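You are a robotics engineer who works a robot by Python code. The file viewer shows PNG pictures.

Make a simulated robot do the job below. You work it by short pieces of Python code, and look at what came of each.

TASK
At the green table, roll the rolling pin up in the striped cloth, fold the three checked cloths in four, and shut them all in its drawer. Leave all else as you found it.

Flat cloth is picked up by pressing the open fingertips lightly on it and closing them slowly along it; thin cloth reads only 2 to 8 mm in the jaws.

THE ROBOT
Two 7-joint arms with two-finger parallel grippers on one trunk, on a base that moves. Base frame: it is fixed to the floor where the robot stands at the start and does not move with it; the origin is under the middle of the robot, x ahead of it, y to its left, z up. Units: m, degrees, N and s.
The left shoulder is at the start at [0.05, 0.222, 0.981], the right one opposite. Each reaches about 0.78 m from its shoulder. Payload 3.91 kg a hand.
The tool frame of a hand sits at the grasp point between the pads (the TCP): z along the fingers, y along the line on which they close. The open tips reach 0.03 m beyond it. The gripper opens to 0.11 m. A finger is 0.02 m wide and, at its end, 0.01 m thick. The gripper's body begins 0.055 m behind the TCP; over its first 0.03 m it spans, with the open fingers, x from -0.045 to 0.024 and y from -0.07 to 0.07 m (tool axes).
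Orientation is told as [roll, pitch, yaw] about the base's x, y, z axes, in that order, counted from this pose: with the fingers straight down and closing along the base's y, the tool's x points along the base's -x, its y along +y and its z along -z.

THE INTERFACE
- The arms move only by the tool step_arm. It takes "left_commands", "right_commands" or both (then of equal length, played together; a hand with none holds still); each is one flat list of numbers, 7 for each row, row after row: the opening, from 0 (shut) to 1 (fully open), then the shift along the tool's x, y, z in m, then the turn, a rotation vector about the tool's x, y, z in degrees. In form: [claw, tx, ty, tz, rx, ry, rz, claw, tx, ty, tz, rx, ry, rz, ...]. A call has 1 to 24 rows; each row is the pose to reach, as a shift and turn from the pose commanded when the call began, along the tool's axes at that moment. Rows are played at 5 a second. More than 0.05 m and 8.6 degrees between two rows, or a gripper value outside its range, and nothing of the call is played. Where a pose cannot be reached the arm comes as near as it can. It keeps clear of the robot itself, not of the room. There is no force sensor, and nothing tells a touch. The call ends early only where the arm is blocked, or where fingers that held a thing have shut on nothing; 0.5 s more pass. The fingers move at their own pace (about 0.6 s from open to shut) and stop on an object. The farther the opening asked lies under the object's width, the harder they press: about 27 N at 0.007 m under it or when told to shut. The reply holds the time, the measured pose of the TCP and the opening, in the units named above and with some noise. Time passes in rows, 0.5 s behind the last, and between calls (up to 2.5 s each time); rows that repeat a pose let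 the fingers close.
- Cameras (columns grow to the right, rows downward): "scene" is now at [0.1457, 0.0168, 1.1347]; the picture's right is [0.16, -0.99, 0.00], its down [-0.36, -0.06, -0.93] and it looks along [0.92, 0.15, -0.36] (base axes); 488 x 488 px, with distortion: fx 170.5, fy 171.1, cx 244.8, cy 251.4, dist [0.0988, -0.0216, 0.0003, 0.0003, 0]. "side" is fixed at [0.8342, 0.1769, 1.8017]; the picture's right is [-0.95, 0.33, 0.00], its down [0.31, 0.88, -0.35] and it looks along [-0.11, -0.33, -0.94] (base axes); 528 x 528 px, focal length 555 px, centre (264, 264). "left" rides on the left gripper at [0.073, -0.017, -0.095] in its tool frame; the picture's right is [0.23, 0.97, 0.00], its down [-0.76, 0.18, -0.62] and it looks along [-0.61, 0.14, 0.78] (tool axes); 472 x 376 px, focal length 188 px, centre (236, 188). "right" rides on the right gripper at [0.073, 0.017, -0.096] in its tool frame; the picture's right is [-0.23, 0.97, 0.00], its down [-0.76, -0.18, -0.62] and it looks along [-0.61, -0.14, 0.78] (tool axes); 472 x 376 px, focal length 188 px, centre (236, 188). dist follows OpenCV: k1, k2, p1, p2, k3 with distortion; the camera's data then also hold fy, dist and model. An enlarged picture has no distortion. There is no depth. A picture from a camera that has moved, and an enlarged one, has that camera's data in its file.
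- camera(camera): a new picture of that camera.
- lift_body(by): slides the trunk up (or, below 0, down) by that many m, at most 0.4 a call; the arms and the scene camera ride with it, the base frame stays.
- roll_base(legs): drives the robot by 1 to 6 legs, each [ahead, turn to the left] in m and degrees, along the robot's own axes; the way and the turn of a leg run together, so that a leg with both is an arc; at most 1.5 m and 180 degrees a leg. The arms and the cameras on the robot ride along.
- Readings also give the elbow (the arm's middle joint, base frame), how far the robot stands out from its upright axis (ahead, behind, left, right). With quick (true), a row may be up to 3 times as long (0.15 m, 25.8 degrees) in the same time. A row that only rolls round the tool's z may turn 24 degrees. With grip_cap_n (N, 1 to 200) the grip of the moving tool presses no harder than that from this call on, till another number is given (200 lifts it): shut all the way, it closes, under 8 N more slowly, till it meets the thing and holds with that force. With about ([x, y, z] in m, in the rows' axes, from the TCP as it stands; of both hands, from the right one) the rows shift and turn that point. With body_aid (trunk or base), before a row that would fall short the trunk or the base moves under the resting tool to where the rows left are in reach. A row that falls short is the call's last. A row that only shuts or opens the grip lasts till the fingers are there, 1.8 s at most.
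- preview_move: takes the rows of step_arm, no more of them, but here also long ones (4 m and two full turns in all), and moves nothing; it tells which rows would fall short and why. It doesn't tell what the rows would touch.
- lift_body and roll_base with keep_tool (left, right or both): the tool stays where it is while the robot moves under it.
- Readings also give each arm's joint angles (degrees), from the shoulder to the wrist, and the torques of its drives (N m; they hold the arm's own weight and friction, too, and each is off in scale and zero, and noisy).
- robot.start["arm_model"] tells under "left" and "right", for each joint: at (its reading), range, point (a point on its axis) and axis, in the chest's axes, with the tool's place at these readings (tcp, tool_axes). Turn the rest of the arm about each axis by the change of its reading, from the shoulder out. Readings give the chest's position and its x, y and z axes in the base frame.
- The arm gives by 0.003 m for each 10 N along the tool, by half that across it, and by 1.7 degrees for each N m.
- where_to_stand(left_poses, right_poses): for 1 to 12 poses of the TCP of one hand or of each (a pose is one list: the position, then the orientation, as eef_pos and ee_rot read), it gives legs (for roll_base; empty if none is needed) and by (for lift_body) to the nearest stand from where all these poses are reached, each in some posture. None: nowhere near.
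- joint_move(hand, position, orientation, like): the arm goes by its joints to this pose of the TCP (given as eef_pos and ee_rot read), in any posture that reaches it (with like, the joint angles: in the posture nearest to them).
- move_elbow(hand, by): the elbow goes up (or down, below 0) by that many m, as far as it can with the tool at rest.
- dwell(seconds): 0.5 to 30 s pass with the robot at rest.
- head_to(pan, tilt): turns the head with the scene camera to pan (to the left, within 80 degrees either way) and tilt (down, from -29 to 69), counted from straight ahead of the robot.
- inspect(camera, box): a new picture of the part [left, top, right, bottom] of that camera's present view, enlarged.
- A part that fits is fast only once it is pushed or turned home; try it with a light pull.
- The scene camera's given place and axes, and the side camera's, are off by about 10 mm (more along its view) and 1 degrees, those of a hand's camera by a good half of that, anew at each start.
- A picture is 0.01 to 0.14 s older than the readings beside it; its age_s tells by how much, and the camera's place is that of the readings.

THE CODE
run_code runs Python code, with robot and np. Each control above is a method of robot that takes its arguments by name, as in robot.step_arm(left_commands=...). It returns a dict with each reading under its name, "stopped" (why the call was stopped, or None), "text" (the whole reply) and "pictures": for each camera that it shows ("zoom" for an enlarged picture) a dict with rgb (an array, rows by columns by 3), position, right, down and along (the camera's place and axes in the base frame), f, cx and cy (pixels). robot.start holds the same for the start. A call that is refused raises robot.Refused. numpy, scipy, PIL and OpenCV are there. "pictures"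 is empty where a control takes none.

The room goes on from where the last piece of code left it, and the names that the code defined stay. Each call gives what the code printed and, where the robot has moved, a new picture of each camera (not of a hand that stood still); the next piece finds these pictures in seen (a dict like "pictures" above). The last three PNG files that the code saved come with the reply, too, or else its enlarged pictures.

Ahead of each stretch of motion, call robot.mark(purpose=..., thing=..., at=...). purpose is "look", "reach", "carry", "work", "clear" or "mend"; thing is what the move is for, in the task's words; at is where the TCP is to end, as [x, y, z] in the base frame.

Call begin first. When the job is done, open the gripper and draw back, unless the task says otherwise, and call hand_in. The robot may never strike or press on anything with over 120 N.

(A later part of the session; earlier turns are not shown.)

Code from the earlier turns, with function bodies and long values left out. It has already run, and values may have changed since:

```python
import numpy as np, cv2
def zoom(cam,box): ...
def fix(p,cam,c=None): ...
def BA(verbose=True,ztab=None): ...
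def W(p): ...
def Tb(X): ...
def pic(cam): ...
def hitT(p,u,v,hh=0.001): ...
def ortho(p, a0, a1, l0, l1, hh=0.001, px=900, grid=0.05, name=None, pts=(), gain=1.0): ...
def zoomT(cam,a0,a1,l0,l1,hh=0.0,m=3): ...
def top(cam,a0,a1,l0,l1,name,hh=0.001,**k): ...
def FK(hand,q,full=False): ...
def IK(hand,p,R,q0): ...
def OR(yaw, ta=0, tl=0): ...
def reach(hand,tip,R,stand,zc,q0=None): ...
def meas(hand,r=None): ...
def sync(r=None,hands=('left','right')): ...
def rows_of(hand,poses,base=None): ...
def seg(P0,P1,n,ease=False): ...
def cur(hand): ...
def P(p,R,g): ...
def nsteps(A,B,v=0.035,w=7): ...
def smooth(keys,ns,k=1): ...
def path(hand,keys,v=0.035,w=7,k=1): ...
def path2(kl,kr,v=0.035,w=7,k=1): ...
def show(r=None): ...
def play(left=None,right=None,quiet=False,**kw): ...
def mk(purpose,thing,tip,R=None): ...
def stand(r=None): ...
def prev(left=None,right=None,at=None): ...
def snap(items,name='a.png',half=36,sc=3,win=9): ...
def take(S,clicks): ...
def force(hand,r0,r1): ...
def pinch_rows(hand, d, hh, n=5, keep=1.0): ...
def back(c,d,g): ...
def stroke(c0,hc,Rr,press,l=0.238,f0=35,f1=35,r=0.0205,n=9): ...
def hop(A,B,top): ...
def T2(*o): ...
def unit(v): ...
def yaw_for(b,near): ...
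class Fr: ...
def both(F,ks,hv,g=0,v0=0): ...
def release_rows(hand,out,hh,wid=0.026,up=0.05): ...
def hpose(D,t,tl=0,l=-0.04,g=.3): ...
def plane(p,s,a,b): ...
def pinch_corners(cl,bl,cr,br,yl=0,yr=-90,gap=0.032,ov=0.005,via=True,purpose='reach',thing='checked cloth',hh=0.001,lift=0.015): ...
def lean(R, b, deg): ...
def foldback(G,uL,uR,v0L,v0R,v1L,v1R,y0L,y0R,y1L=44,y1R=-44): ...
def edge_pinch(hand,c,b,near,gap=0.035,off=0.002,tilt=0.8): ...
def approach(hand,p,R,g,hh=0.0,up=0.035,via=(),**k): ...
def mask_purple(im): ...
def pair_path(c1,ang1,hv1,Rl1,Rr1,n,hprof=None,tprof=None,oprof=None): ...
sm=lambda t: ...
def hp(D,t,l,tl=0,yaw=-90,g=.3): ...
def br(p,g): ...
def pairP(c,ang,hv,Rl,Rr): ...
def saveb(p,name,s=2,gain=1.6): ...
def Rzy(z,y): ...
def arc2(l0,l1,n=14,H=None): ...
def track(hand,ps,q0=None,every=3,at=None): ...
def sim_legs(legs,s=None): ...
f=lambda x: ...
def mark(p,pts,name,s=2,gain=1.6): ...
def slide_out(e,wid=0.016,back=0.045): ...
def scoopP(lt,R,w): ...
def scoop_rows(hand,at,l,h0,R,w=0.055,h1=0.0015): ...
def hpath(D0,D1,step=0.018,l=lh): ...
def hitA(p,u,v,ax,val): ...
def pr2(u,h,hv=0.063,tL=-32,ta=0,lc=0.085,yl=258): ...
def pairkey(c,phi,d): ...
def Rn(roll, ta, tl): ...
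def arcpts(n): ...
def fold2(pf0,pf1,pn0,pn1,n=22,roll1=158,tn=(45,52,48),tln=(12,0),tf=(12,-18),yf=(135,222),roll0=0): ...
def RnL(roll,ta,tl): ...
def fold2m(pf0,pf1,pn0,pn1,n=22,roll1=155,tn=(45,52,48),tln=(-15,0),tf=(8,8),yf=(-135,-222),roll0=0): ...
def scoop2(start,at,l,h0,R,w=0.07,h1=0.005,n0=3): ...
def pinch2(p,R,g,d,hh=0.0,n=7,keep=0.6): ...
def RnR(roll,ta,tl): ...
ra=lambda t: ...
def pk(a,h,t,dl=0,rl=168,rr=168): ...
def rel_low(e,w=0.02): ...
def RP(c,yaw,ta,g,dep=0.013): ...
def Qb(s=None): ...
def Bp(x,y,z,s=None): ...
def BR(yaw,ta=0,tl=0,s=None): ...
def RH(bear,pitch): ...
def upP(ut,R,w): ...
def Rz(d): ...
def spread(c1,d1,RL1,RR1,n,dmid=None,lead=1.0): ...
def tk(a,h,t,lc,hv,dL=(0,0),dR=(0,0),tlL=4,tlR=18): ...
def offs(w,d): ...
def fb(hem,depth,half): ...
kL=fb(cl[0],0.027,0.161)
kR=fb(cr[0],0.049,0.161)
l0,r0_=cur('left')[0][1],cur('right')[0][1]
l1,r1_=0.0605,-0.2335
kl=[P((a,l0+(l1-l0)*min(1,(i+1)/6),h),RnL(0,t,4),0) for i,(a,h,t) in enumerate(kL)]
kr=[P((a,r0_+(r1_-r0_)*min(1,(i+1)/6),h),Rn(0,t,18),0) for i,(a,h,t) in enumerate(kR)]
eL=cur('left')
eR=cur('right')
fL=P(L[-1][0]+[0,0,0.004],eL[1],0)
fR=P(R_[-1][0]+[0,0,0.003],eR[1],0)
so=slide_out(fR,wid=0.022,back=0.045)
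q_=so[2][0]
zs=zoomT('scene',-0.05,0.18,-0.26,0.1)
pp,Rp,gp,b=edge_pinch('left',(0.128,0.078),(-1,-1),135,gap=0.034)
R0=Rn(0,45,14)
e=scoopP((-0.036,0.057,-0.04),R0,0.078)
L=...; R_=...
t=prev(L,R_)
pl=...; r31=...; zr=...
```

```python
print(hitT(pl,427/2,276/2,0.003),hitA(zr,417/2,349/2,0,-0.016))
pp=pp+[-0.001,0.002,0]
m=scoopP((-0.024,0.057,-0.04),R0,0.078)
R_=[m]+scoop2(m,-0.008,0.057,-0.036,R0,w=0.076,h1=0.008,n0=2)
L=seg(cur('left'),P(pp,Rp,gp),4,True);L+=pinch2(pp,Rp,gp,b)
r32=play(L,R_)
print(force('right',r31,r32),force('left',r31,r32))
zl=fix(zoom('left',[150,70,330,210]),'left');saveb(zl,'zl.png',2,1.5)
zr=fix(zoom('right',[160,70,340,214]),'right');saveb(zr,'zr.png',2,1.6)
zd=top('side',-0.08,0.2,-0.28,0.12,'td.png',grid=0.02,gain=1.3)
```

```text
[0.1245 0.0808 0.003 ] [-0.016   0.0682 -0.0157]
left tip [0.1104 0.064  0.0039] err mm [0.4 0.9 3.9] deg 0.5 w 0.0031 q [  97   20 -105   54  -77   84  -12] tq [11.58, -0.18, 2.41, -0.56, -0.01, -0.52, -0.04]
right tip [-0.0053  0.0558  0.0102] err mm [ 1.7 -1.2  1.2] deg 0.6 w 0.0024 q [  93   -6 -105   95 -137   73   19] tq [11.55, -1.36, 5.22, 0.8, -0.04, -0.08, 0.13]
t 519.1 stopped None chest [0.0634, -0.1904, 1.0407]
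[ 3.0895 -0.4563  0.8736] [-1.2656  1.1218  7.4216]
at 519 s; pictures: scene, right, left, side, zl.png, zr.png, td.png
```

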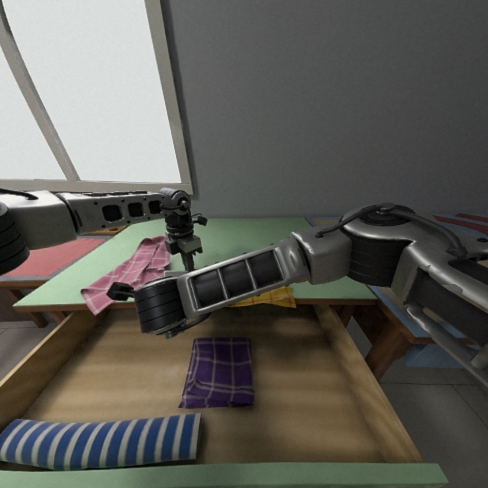

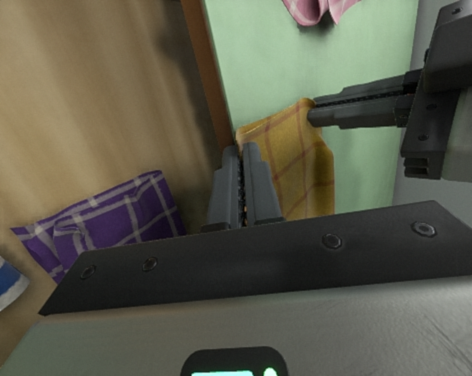

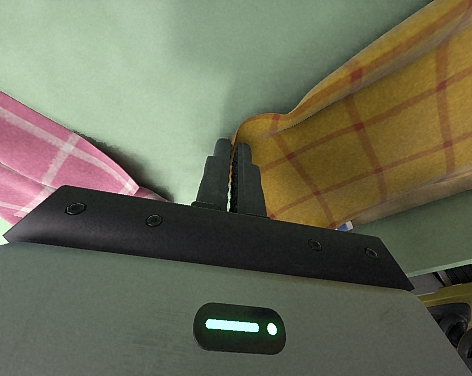

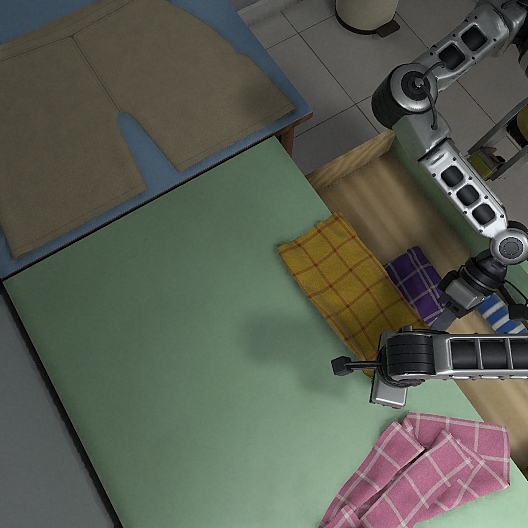

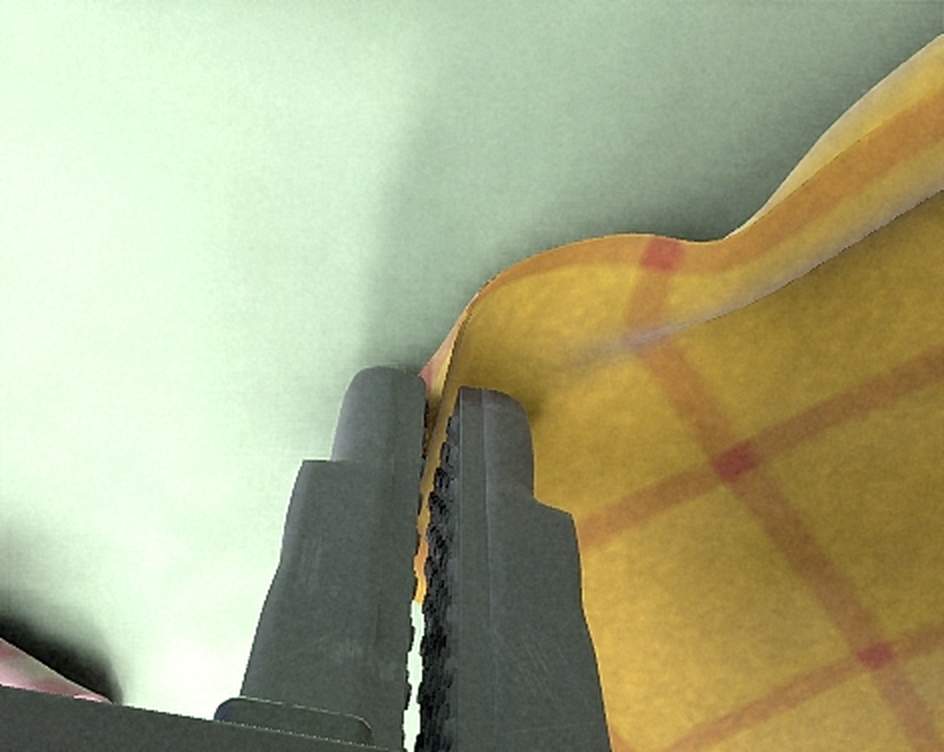

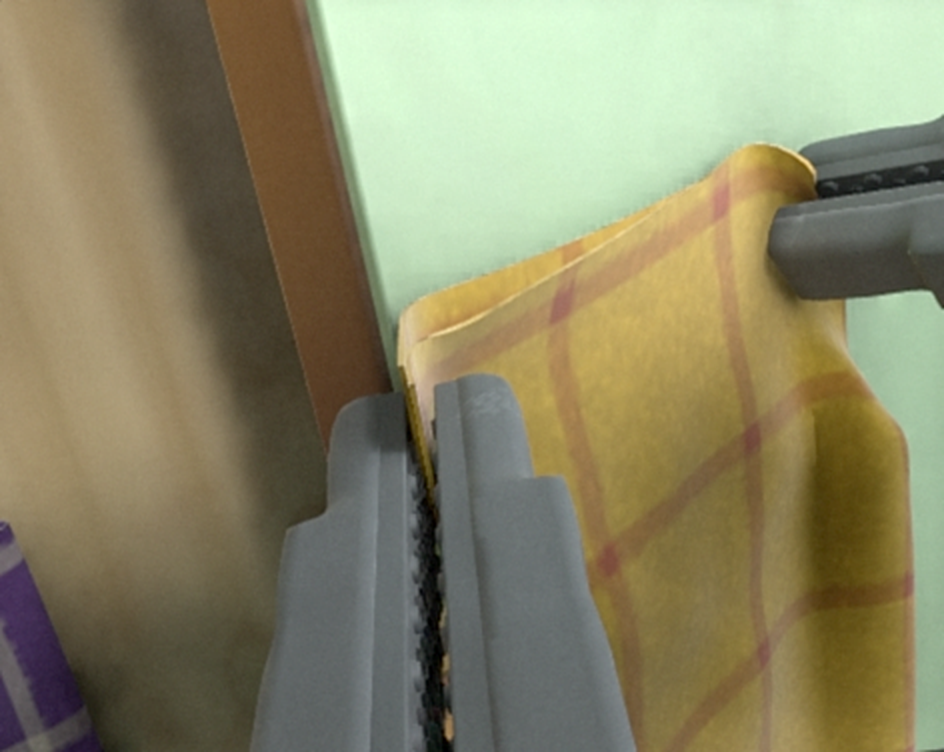

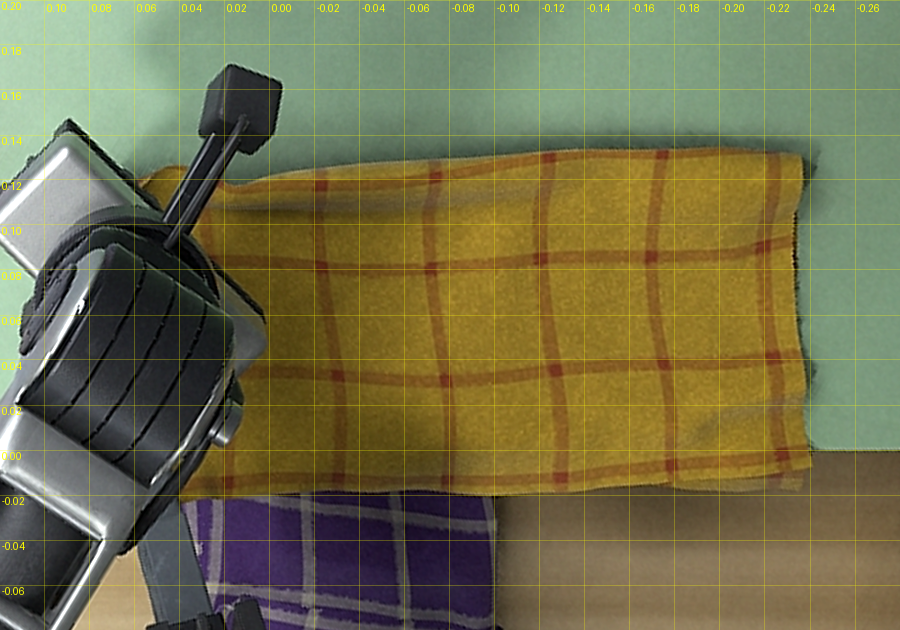

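```python
L,R_=fold2((0.110,0.063),(0.107,-0.214),(-0.007,0.057),(-0.003,-0.224),n=23,roll1=155,tn=(45,52,48),tln=(14,0),tf=(12,-13),yf=(135,222))
def bump(ps,da,s=0.96): 
    n=len(ps);return [P((p[0]+da*np.sin(np.pi*min(1,(i+1)/n))**0.7 if i<n-1 else p[0],p[1],p[2]*s if p[2]>0.03 else p[2]),R,g) for i,(p,R,g) in enumerate(ps)]
L=bump(L,0.005);R_=bump(R_,0.009)
for i in range(3): R_[i]=P(R_[i][0]+[0,0,0.005-0.002*i],R_[i][1],0)
track('left',L,every=6);track('right',R_,every=6);t=prev(L,R_)
if 'every row' in t:
    mk('work','yellow checked cloth',L[-1][0],L[-1][1])
    r33=play(L,R_)
    zl=fix(zoom('left',[90,20,390,260]),'left');saveb(zl,'zl.png',2,1.5)
    zr=fix(zoom('right',[90,20,390,260]),'right');saveb(zr,'zr.png',2,1.6)
    zd=top('side',-0.08,0.18,-0.3,0.0,'td.png',grid=0.02,gain=1.4)
```

```text
0 [  98.   20. -105.   55.  -77.   84.   -8.] 0.0 elbow [-0.14   0.203  0.257] wrist [0.109 0.06  0.233]
6 [ 103.   15. -103.   54.  -73.   85.   19.] 0.0 elbow [-0.139  0.177  0.286] wrist [0.1   0.015 0.294]
12 [ 106.    1. -101.   45.  -71.   84.   47.] 0.0 elbow [-0.137  0.109  0.3  ] wrist [ 0.087 -0.071  0.325]
18 [  99.   -8. -104.   42.  -72.   72.   74.] 0.0 elbow [-0.135  0.062  0.266] wrist [ 0.073 -0.138  0.257]
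22 [  96.  -12. -106.   40.  -74.   66.   92.] 0.0 elbow [-0.138  0.042  0.248] wrist [ 0.062 -0.165  0.223]
0 [  93.   -5. -103.   96. -137.   75.   24.] 0.0 elbow [-0.128 -0.28   0.232] wrist [-0.158  0.     0.168]
6 [  90.    5.  -91.  107. -140.   89.   55.] 0.0 elbow [-0.125 -0.331  0.221] wrist [-0.163 -0.044  0.217]
12 [  83.   21.  -79.  121. -144.   98.   85.] 0.0 elbow [-0.14  -0.414  0.192] wrist [-0.167 -0.131  0.245]
18 [  66.   35.  -73.  129. -154.   96.  117.] 0.0 elbow [-0.188 -0.477  0.122] wrist [-0.165 -0.197  0.188]
22 [  55.   39.  -67.  130. -159.   95.  138.] 0.0 elbow [-0.221 -0.498  0.09 ] wrist [-0.167 -0.224  0.161]
every row is in reach
left tip [ 0.1068 -0.2138  0.0134] err mm [-0.2  0.2  0.4] deg 0.1 w 0.0017 q [  97  -12 -106   40  -73   66   92] tq [13.2, 0.39, 3.17, -1.46, -0.09, -0.66, -0.09]
right tip [-0.002  -0.2243  0.0145] err mm [ 1.  -0.3  0.5] deg 0.2 w 0.0024 q [  56   40  -68  130 -159   95  139] tq [10.18, 0.6, 4.34, 1.66, -0.11, 0.12, 0.03]
t 524.3 stopped None chest [0.0636, -0.19, 1.0393]
at 524 s; pictures: scene, right, left, side, zl.png, zr.png, td.png
```

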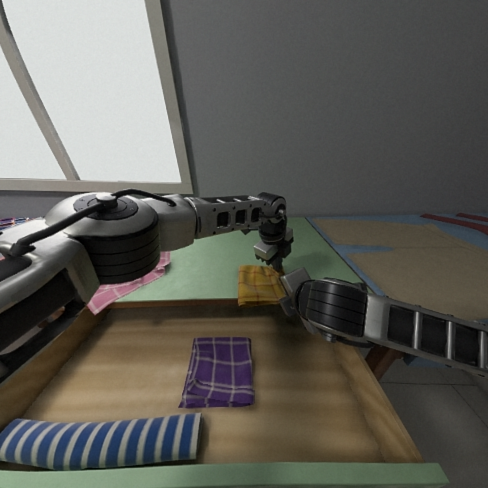

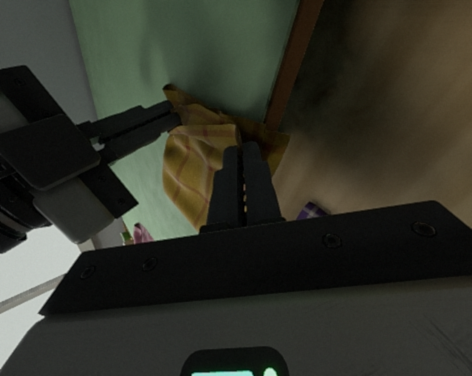

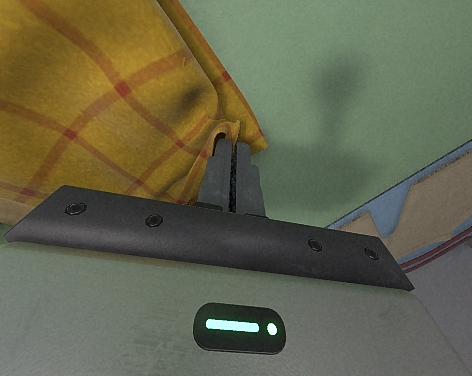

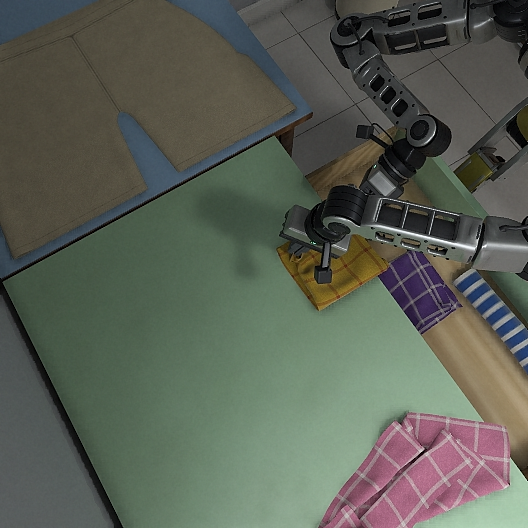

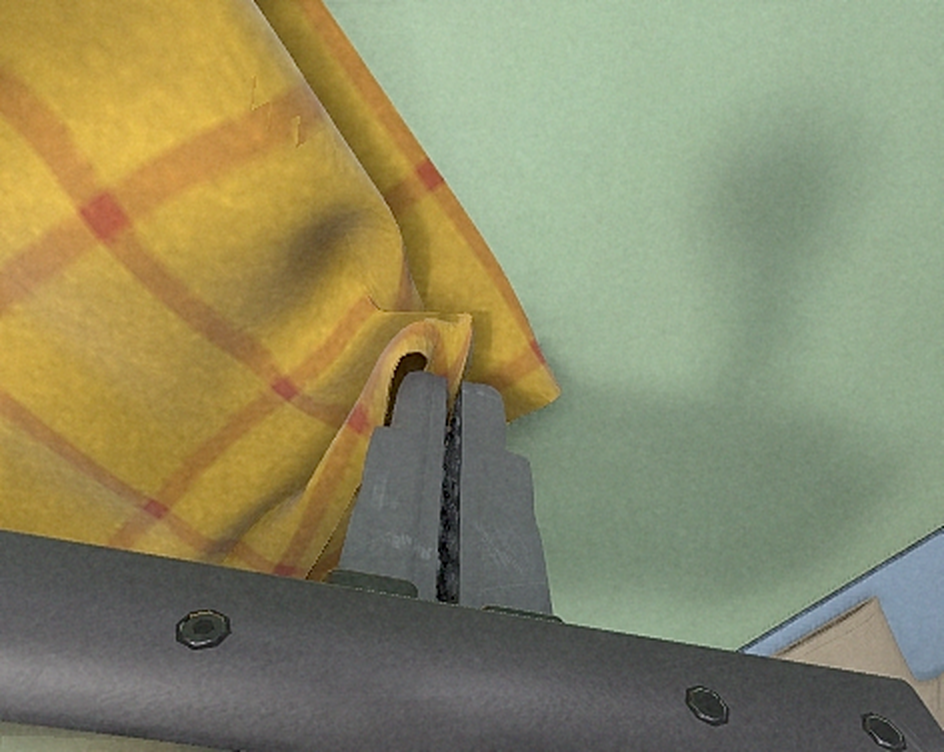

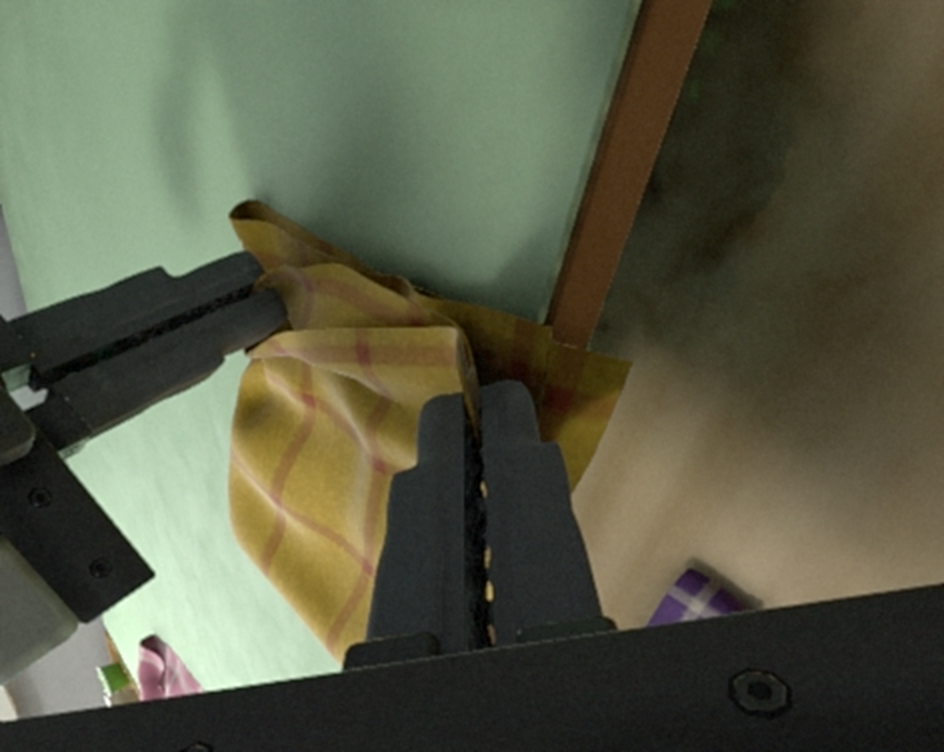

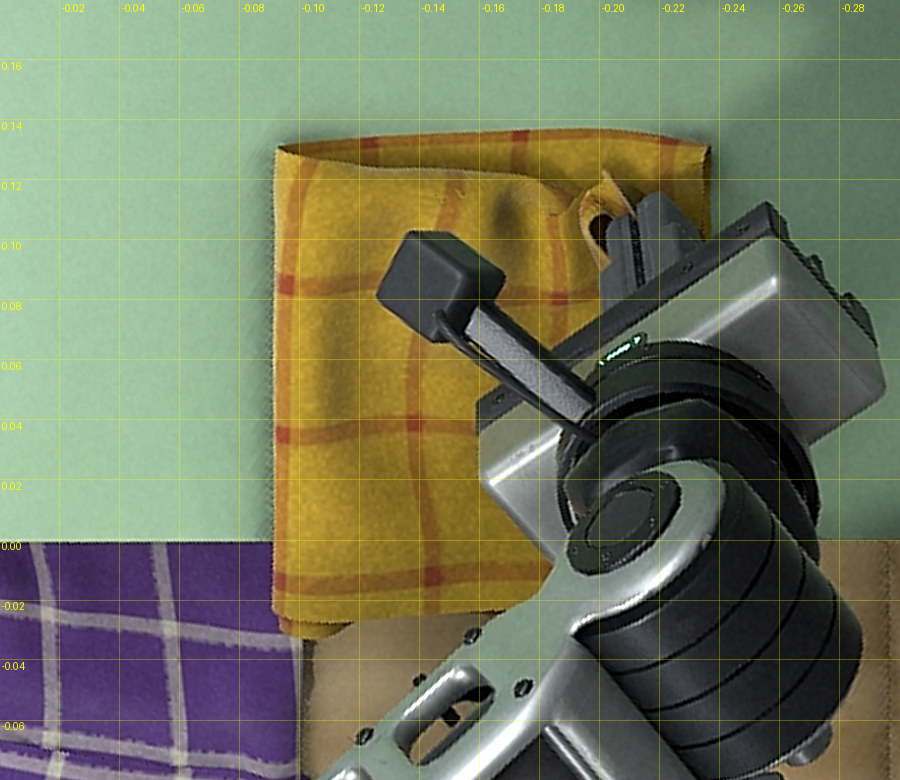

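```python
pL_,_,_=cur('left');out=unit([1,-1,0]);q=pL_+[0.005,0.0,-0.001]
la=lambda a,b:OR(222,a,b)
relL=[P(q,la(13,-14),0),P(q+out*0.004,la(14,-15),0.012/0.11),P(q+out*0.008+[0,0,0.001],la(15,-17),0.018/0.11),P(q+[0.008,-0.017,0.007],la(16,-19),0.018/0.11),P(q+[0.009,-0.028,0.02],la(17,-21),0.018/0.11),P(q+[0.004,-0.026,0.048],la(17,-21),0.018/0.11)]
RL1=RnL(166,42,-10);RR1=RnR(166,42,10)
sl=scoopP((-0.052,-0.113,-0.04),RL1,0.08);sr=scoopP((-0.052,-0.222,-0.04),RR1,0.08)
e=cur('right');so=slide_out(e,wid=0.018,back=0.042)
Rs=[e,e,e,e]+so[1:];Rs+=smooth([Rs[-1],P((-0.052,-0.222,0.03),RR1,0.5),sr],[3,4])
Ls=relL+smooth([relL[-1],P((0.06,-0.13,0.08),OR(238,18,-10),0.3),P((-0.028,-0.11,0.042),RL1,0.6),sl],[4,5,3])
Rs=Rs+[Rs[-1]]*(len(Ls)-len(Rs))
track('left',Ls,every=4);track('right',Rs,every=6);t=prev(Ls,Rs)
if 'every row' in t:
    mk('clear','yellow checked cloth',sr[0],RR1)
    r34=play(Ls,Rs);print(Tb(r34['left_elbow']),Tb(r34['right_elbow']))
    zd=top('side',-0.08,0.18,-0.3,0.0,'td.png',grid=0.02,gain=1.4)
    zl=fix(zoom('left',[90,20,390,260]),'left');saveb(zl,'zl.png',2,1.6)
    zr=fix(zoom('right',[90,20,390,260]),'right');saveb(zr,'zr.png',2,1.8)
```

```text
0 [  96.  -11. -106.   41.  -74.   64.   92.] 0.0 elbow [-0.137  0.045  0.247] wrist [ 0.063 -0.161  0.22 ]
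4 [  97.  -11. -104.   42.  -74.   58.   93.] 0.0 elbow [-0.137  0.048  0.25 ] wrist [ 0.058 -0.164  0.228]
8 [ 110.    6. -109.   74.  -77.   61.  120.] 0.0 elbow [-0.143  0.134  0.318] wrist [ 0.006 -0.11   0.279]
12 [ 118.   16. -116.  109. -106.   55.  167.] 0.0 elbow [-0.163  0.184  0.35 ] wrist [-0.109 -0.077  0.24 ]
16 [  78.   21.  -90.  120. -145.   88.  171.] 0.0 elbow [-0.146  0.207  0.16 ] wrist [-0.171 -0.08   0.166]
17 [  75.   20.  -91.  118. -148.   86.  171.] 0.0 elbow [-0.148  0.204  0.146] wrist [-0.169 -0.084  0.148]
0 [  56.   40.  -68.  131. -159.   95.  139.] 0.0 elbow [-0.219 -0.499  0.093] wrist [-0.167 -0.224  0.161]
6 [  57.   39.  -67.  132. -157.   98.  139.] 0.0 elbow [-0.213 -0.495  0.097] wrist [-0.171 -0.22   0.175]
12 [  50.   46.  -58.  138. -147.   90.  147.] 0.0 elbow [-0.248 -0.525  0.087] wrist [-0.19  -0.258  0.18 ]
17 [  47.   44.  -61.  132. -152.   84.  145.] 0.0 elbow [-0.25  -0.518  0.075] wrist [-0.169 -0.251  0.148]
every row is in reach
left tip [-0.0245 -0.1224 -0.0129] err mm [-0.2  0.1 -0.1] deg 0.2 w 0.0796 q [  77   20  -93  118 -148   85  173] tq [10.65, -1.27, 5.23, 0.94, -0.53, -0.2, -0.11]
right tip [-0.0237 -0.2128 -0.0127] err mm [ 0.6 -0.4  0.1] deg 0.1 w 0.0802 q [  48   44  -62  132 -152   84  146] tq [10.4, 1.85, 4.78, 2.41, -0.47, -0.29, 0.07]
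t 528.5 stopped None chest [0.0638, -0.1901, 1.0408]
[-0.1458  0.2038  0.157 ] [-0.2488 -0.5196  0.079 ]
at 529 s; pictures: scene, right, left, side, td.png, zl.png, zr.png
```

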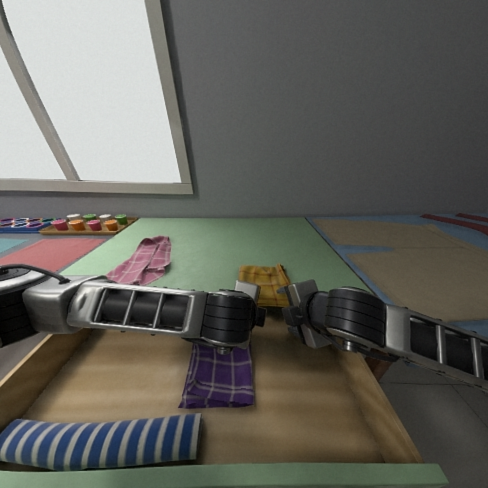

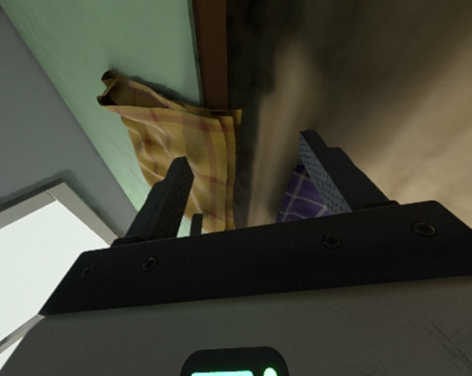

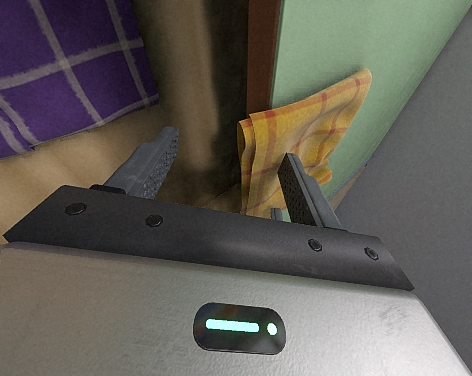

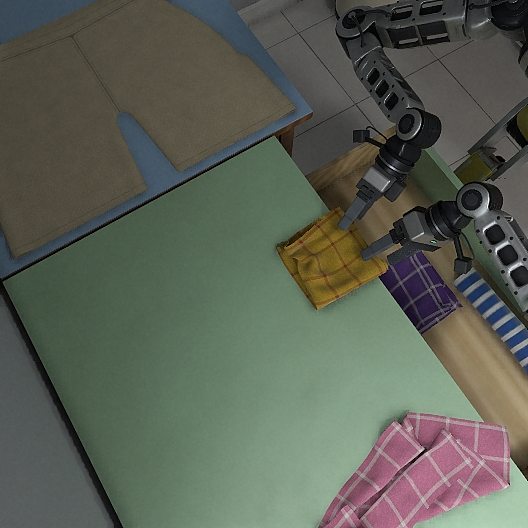

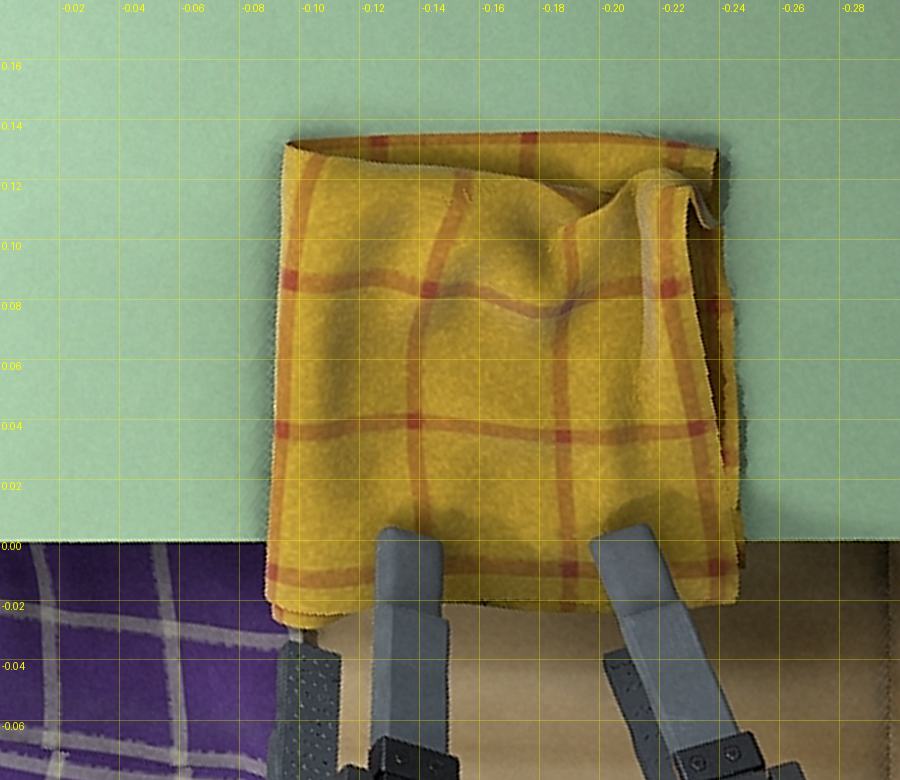

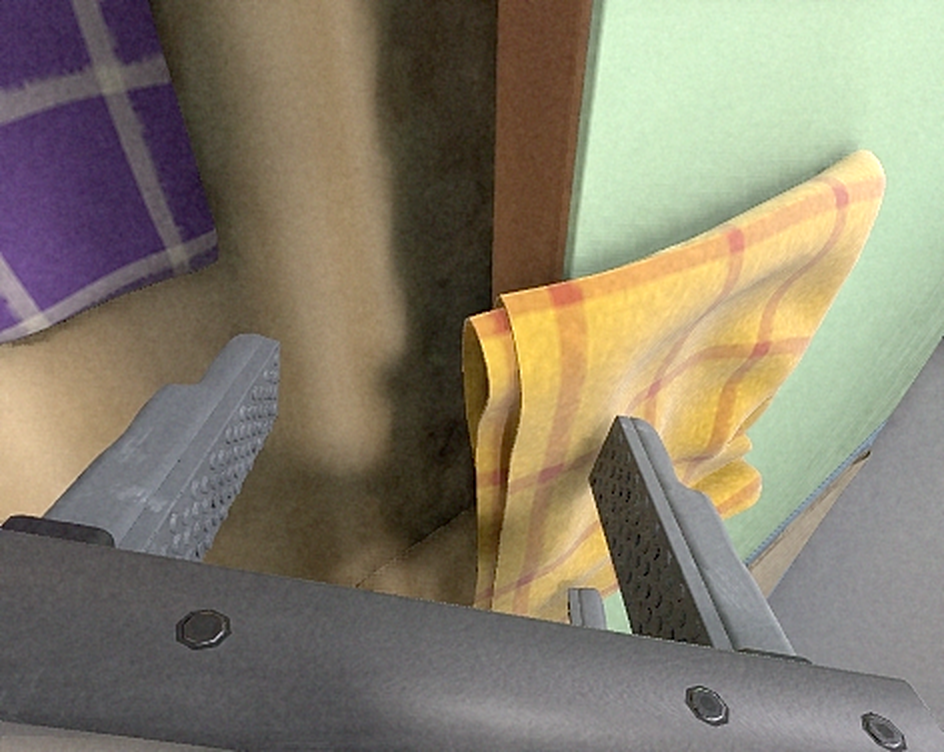

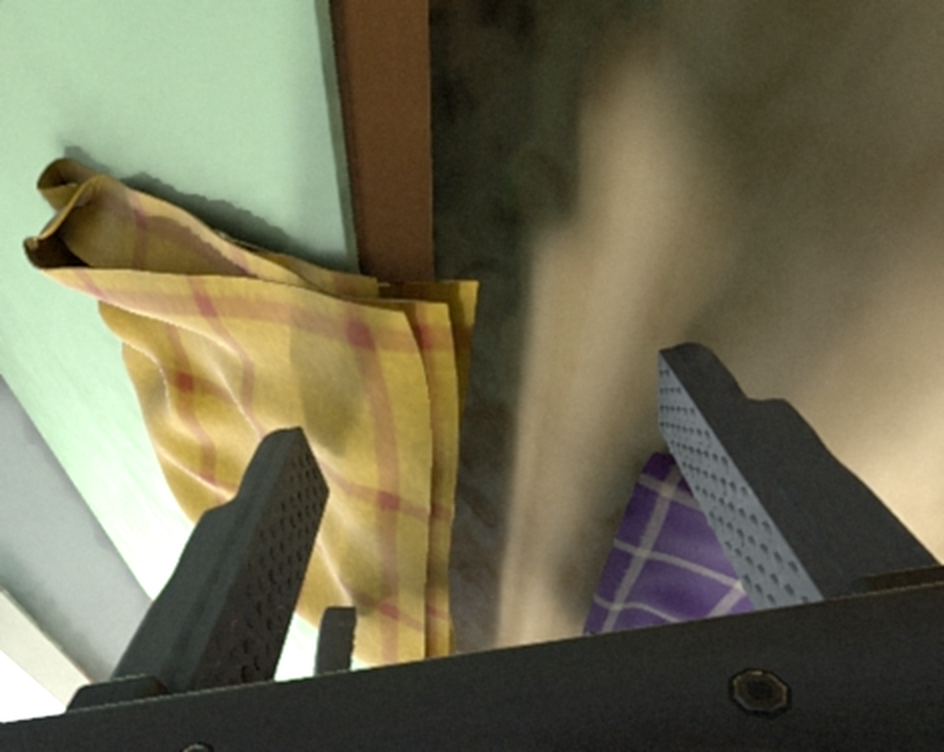

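```python
ps=pic('scene');pd=pic('side')
print('wall top inner edge',[np.round(hitA(ps,u,v,1,-0.349),3) for u,v in((313,304),(345,360),(396,460))],[np.round(hitA(pd,u,v,1,-0.349),3) for u,v in((312,176),(390,133))])
def layK(lL,lR,dl,rl,rr,tL1,tR1,ks):
    L=[];R_=[]
    for a,h,t,w in ks:
        L.append(P((a,lL+dl*w,h),RnL(rl,t,-10+(tL1+10)*w),0));R_.append(P((a,lR+dl*w,h),RnR(rr,t,10+(tR1-10)*w),0))
    return L,R_
KLAY=[(-0.014,0.04,38,0),(-0.035,0.075,30,0.15),(-0.07,0.09,22,0.4),(-0.10,0.065,15,0.7),(-0.095,0.035,14,0.9),(-0.065,0.02,17,1),(-0.04,0.005,20,1),(-0.028,-0.012,22,1),(-0.038,-0.04,23,1),(-0.06,-0.067,22,1),(-0.087,-0.095,21,1),(-0.113,-0.118,20,1),(-0.136,-0.129,19,1)]
kl,kr=layK(-0.108,-0.218,-0.05,160,170,-20,-3,KLAY)
track('left',kl,every=3);track('right',kr,every=3)
e=kr[-1];print('camera',e[0]+e[1]@[0.073,0.017,-0.126],e[0]+e[1]@[0.088,0.02,-0.14])
```

```text
wall top inner edge [array([ 0.099, -0.349, -0.132]), array([-0.093, -0.349, -0.104]), array([-0.242, -0.349, -0.099])] [array([-0.03 , -0.349, -0.044]), array([-0.233, -0.349, -0.047])]
0 [  83.   23.  -86.  118. -133.   86.  161.] 0.0 elbow [-0.144  0.218  0.192] wrist [-0.147 -0.07   0.211]
3 [  83.   19.  -74.  117. -106.   89.  163.] 0.0 elbow [-0.138  0.2    0.193] wrist [-0.154 -0.079  0.268]
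6 [  77.   19.  -80.  109. -119.   77.  154.] 0.0 elbow [-0.144  0.201  0.159] wrist [-0.111 -0.083  0.199]
9 [  69.   20.  -87.  111. -132.   72.  159.] 0.0 elbow [-0.158  0.205  0.119] wrist [-0.137 -0.083  0.125]
12 [  59.   20.  -94.  117. -144.   73.  168.] 0.0 elbow [-0.179  0.205  0.075] wrist [-0.203 -0.083  0.066]
0 [  56.   42.  -55.  130. -137.   92.  146.] 0.0 elbow [-0.225 -0.512  0.102] wrist [-0.147 -0.256  0.211]
3 [  68.   42.  -53.  131. -105.  114.  157.] 0.0 elbow [-0.202 -0.509  0.145] wrist [-0.157 -0.256  0.277]
6 [  63.   43.  -61.  123. -123.  104.  148.] 0.0 elbow [-0.214 -0.514  0.126] wrist [-0.115 -0.256  0.211]
9 [  53.   46.  -68.  126. -136.   96.  151.] 0.0 elbow [-0.241 -0.525  0.097] wrist [-0.142 -0.256  0.137]
12 [  43.   49.  -75.  134. -146.   93.  159.] 0.0 elbow [-0.277 -0.537  0.073] wrist [-0.208 -0.256  0.079]
camera [-0.1821 -0.3361 -0.0076] [-0.1872 -0.3507  0.0062]
at 529 s; pictures: none, as the robot has not moved
```

```python
RL1=RnL(163,42,-10);RR1=RnR(168,42,10)
L=scoop2(cur('left'),-0.0085,-0.108,-0.033,RL1,w=0.08,h1=0.008,n0=3)
R_=scoop2(cur('right'),-0.0065,-0.219,-0.034,RR1,w=0.08,h1=0.009,n0=3)
t=prev(L,R_)
mk('reach','yellow checked cloth',R_[-1][0],RR1)
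r35=play(L,R_);print(force('left',r34,r35),force('right',r34,r35))
zl=fix(zoom('left',[150,70,330,210]),'left');saveb(zl,'zl.png',2,1.4)
zr=fix(zoom('right',[150,70,330,210]),'right');saveb(zr,'zr.png',2,1.8)
zd=top('side',-0.08,0.18,-0.3,0.0,'td.png',grid=0.02,gain=1.4)
```

```text
every row is in reach
left tip [-0.0072 -0.1089  0.0098] err mm [ 0.3 -0.5  0.8] deg 0.3 w 0.0054 q [  77   23  -88  118 -144   85  164] tq [9.81, 0.49, 4.77, 0.75, -0.48, 0.0, -0.11]
right tip [-0.0044 -0.2185  0.0119] err mm [1.1 0.2 1.9] deg 0.3 w 0.0034 q [  51   44  -58  130 -147   85  144] tq [8.85, 2.35, 3.63, 1.69, -0.18, 0.06, 0.07]
t 531.1 stopped None chest [0.0636, -0.1901, 1.04]
[ 0.6651 -3.2519  0.8615] [-0.1562  0.5096  3.601 ]
at 531 s; pictures: scene, right, left, side, zl.png, zr.png, td.png
```

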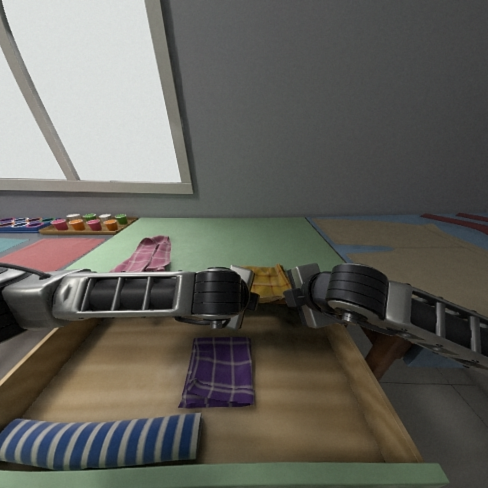

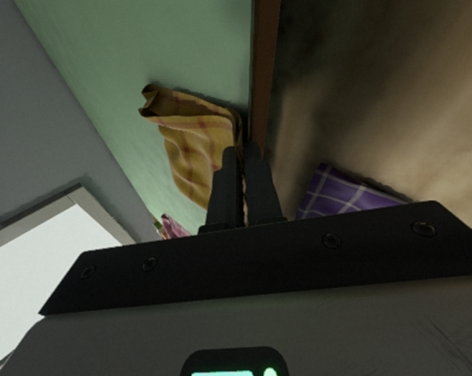

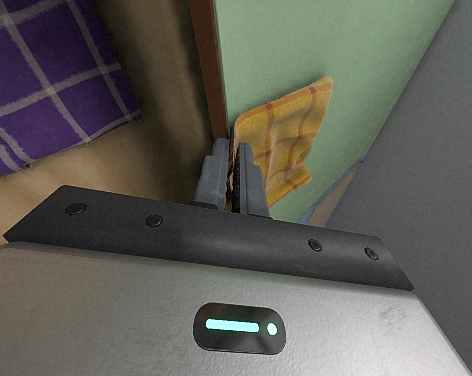

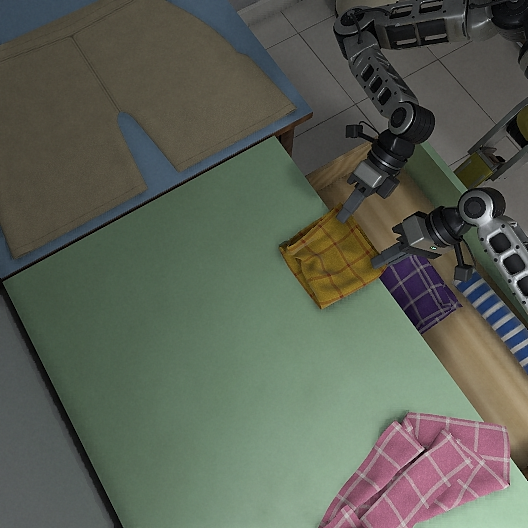

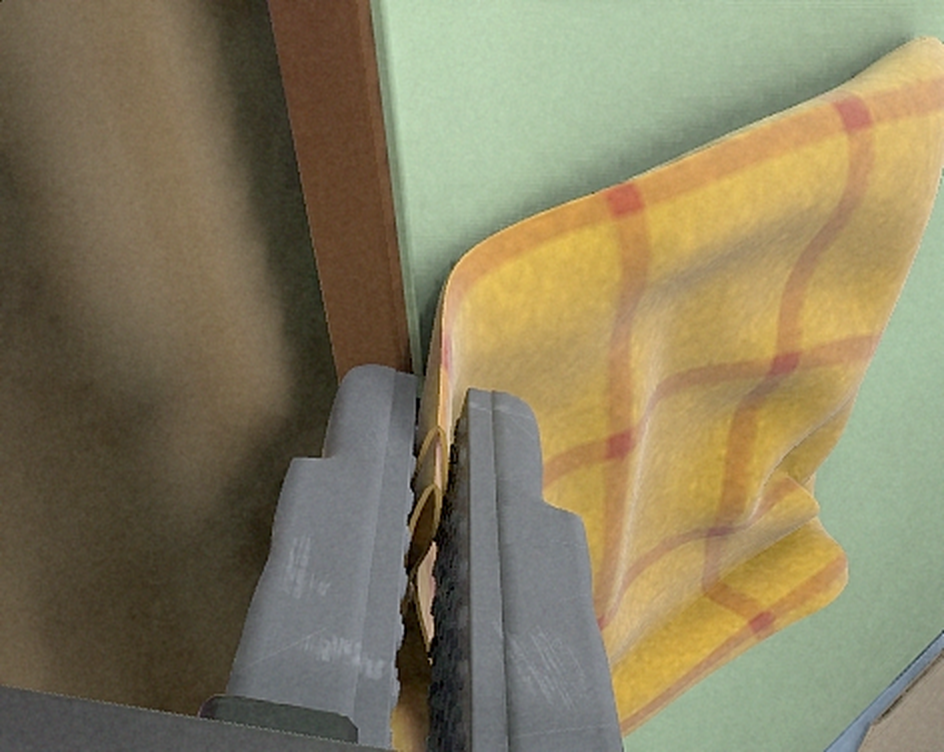

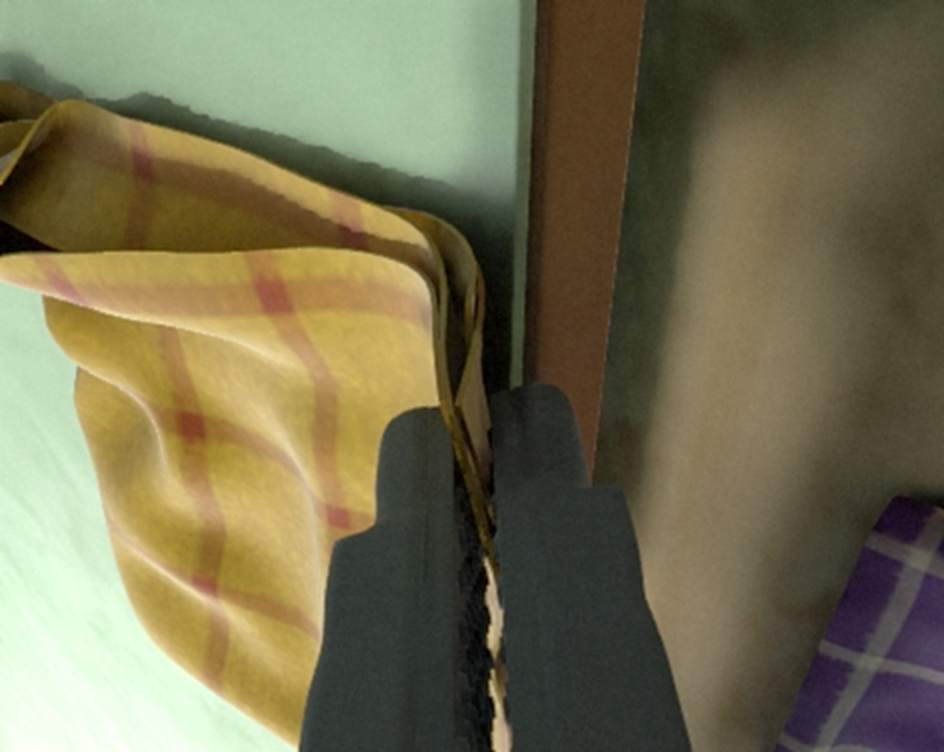

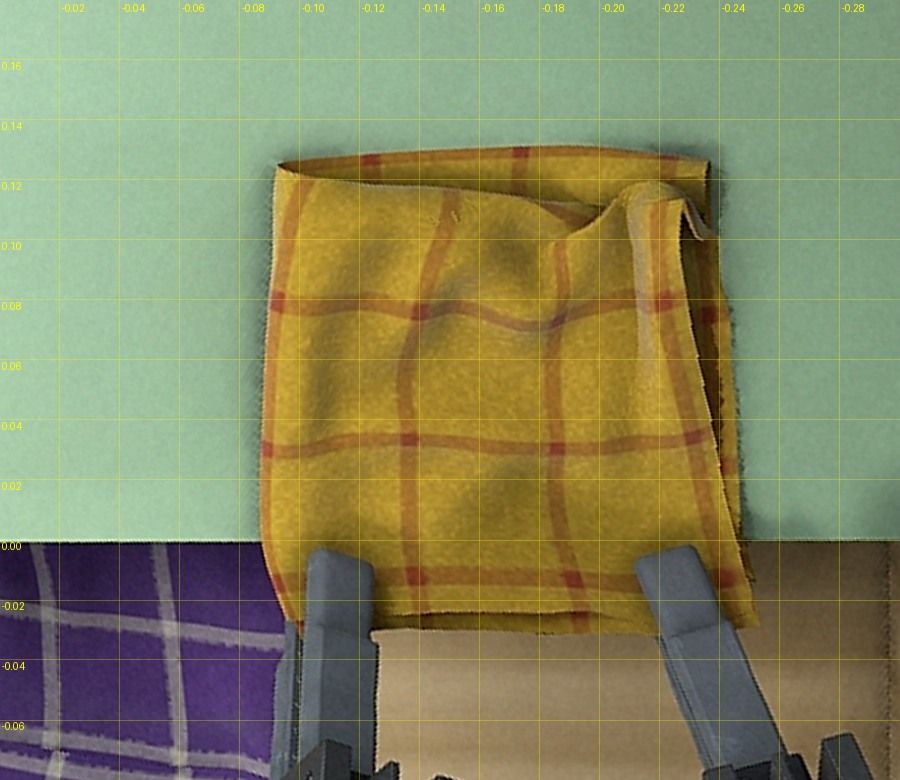

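```python
lL=cur('left')[0][1];lR=cur('right')[0][1]
KLAY=[(-0.014,0.04,38,0),(-0.035,0.08,30,0.1),(-0.07,0.11,23,0.3),(-0.105,0.10,17,0.6),(-0.115,0.072,14,0.85),(-0.095,0.05,14,1),
      (-0.06,0.03,17,1),(-0.036,0.012,20,1),(-0.024,-0.002,22,1),(-0.031,-0.025,23,1),(-0.053,-0.053,22,1),(-0.081,-0.083,21,1),(-0.111,-0.11,20,1),(-0.138,-0.129,19,1)]
kl,kr=layK(lL,lR,-0.055,160,170,-17,2,KLAY)
L,R_=path2(kl[:6],kr[:6],v=0.026);print(len(L));t=prev(L,R_)
if 'every row' in t:
    mk('carry','yellow checked cloth',kr[-1][0],kr[-1][1])
    r36=play(L,R_)
    zl=fix(zoom('left',[90,20,390,260]),'left');saveb(zl,'zl.png',2,1.6)
    zr=fix(zoom('right',[90,20,390,260]),'right');saveb(zr,'zr.png',2,1.8)
```

```text
12
every row is in reach
left tip [-0.0947 -0.1637  0.0499] err mm [ 0.3 -0.2 -0.1] deg 0.3 w 0.0051 q [  79   14  -74  113 -110   91  162] tq [10.9, -1.27, 5.2, 0.3, -0.24, -0.1, -0.02]
right tip [-0.0945 -0.2738  0.0497] err mm [ 0.5 -0.1 -0.3] deg 0.1 w 0.0031 q [  77   52  -66  131 -101  100  154] tq [10.08, 1.33, 4.72, -0.19, -0.24, 0.22, 0.11]
t 534.1 stopped None chest [0.0639, -0.1902, 1.0397]
at 535 s; pictures: scene, right, left, side, zl.png, zr.png
```

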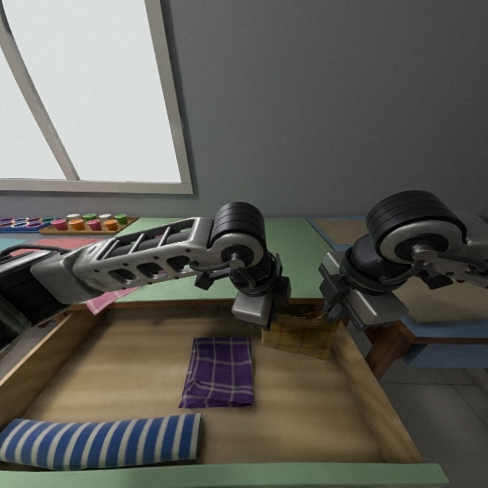

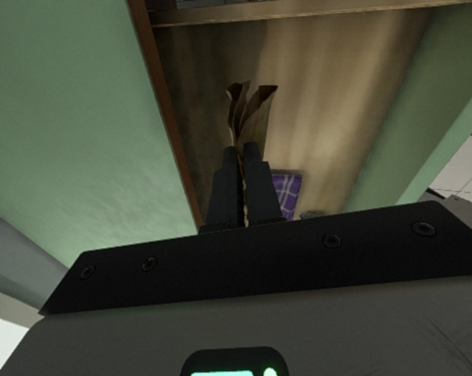

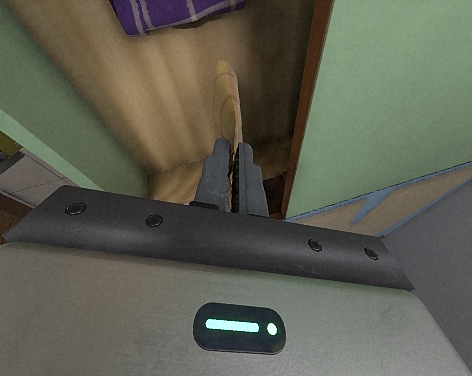

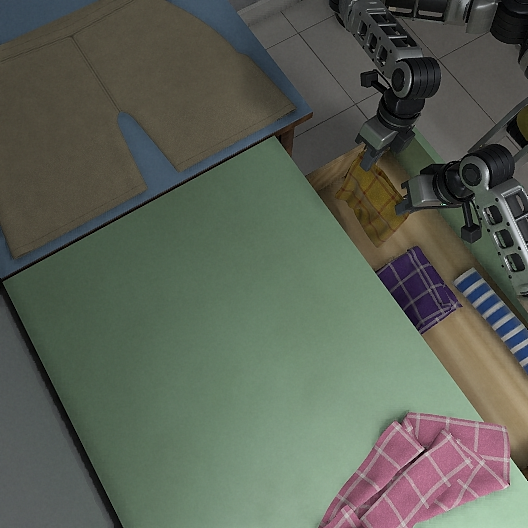

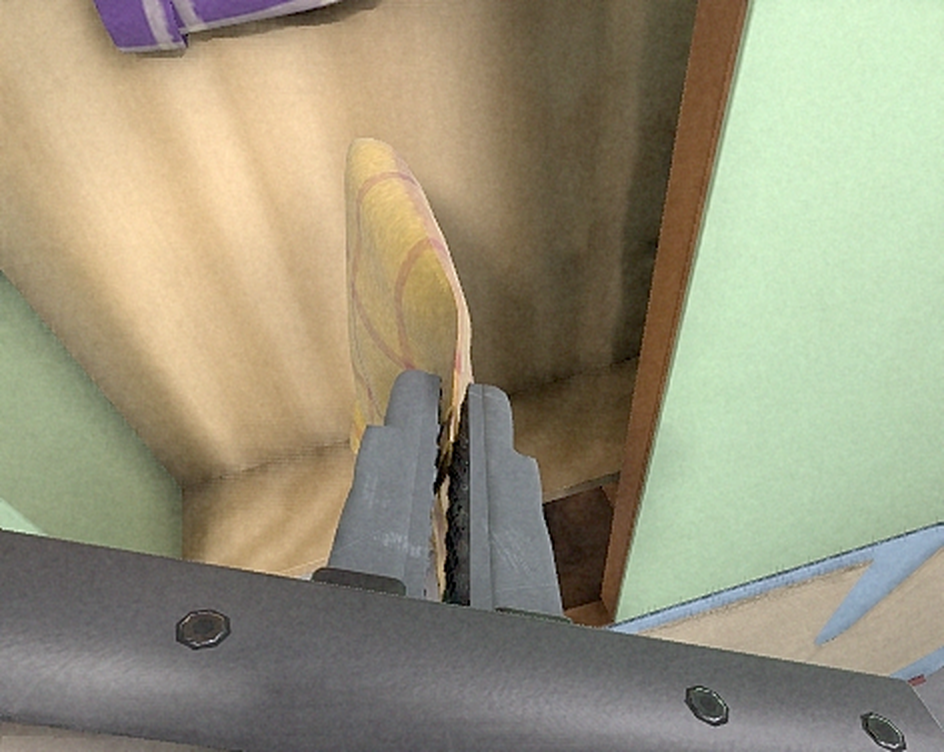

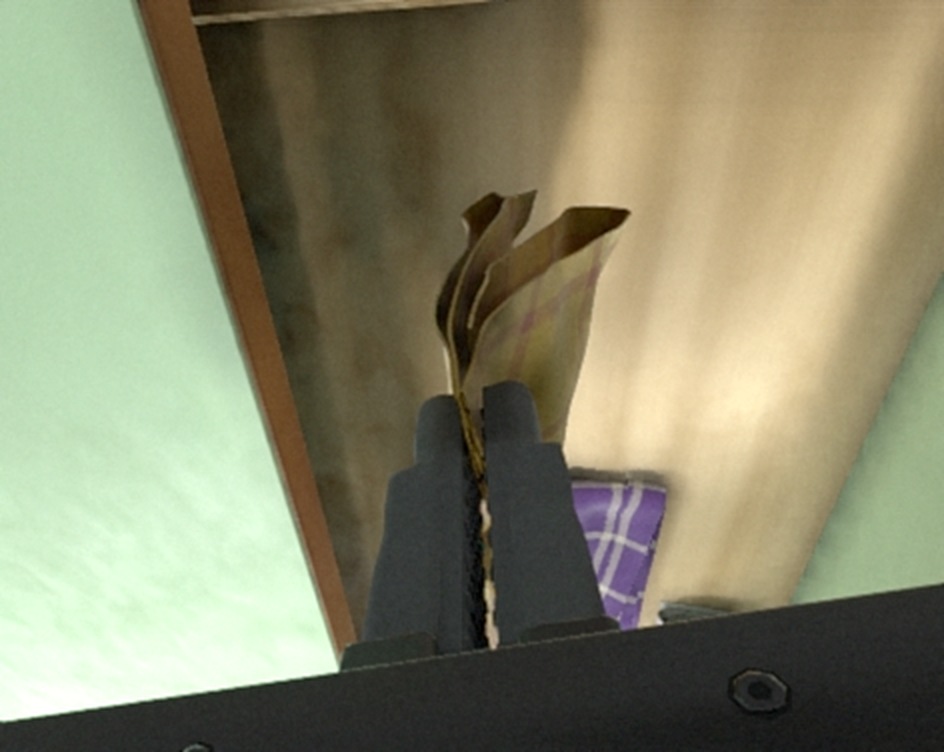

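```python
L,R_=path2(kl[6:],kr[6:],v=0.022);print(len(L));t=prev(L,R_)
if 'every row' in t:
    r37=play(L,R_);print(Tb(r37['left_elbow']),Tb(r37['right_elbow']))
    zl=fix(zoom('left',[90,20,390,260]),'left');saveb(zl,'zl.png',2,1.8)
    zr=fix(zoom('right',[90,20,390,260]),'right');saveb(zr,'zr.png',2,2.0)
```

```text
15
every row is in reach
left tip [-0.1379 -0.1639 -0.1282] err mm [ 0.1 -0.5  0.8] deg 0.2 w 0.0051 q [  56   17  -91  116 -145   80  166] tq [8.73, -2.42, 3.96, 2.1, -0.15, -0.08, -0.1]
right tip [-0.1378 -0.2741 -0.1284] err mm [ 0.2 -0.4  0.6] deg 0.2 w 0.0034 q [  51   56  -84  136 -143   81  161] tq [7.67, 2.43, 3.24, 2.05, 0.1, 0.47, 0.01]
t 540.5 stopped None chest [0.0638, -0.19, 1.039]
[-0.1841  0.189   0.059 ] [-0.2786 -0.5599  0.108 ]
at 540 s; pictures: scene, right, left, side, zl.png, zr.png
```

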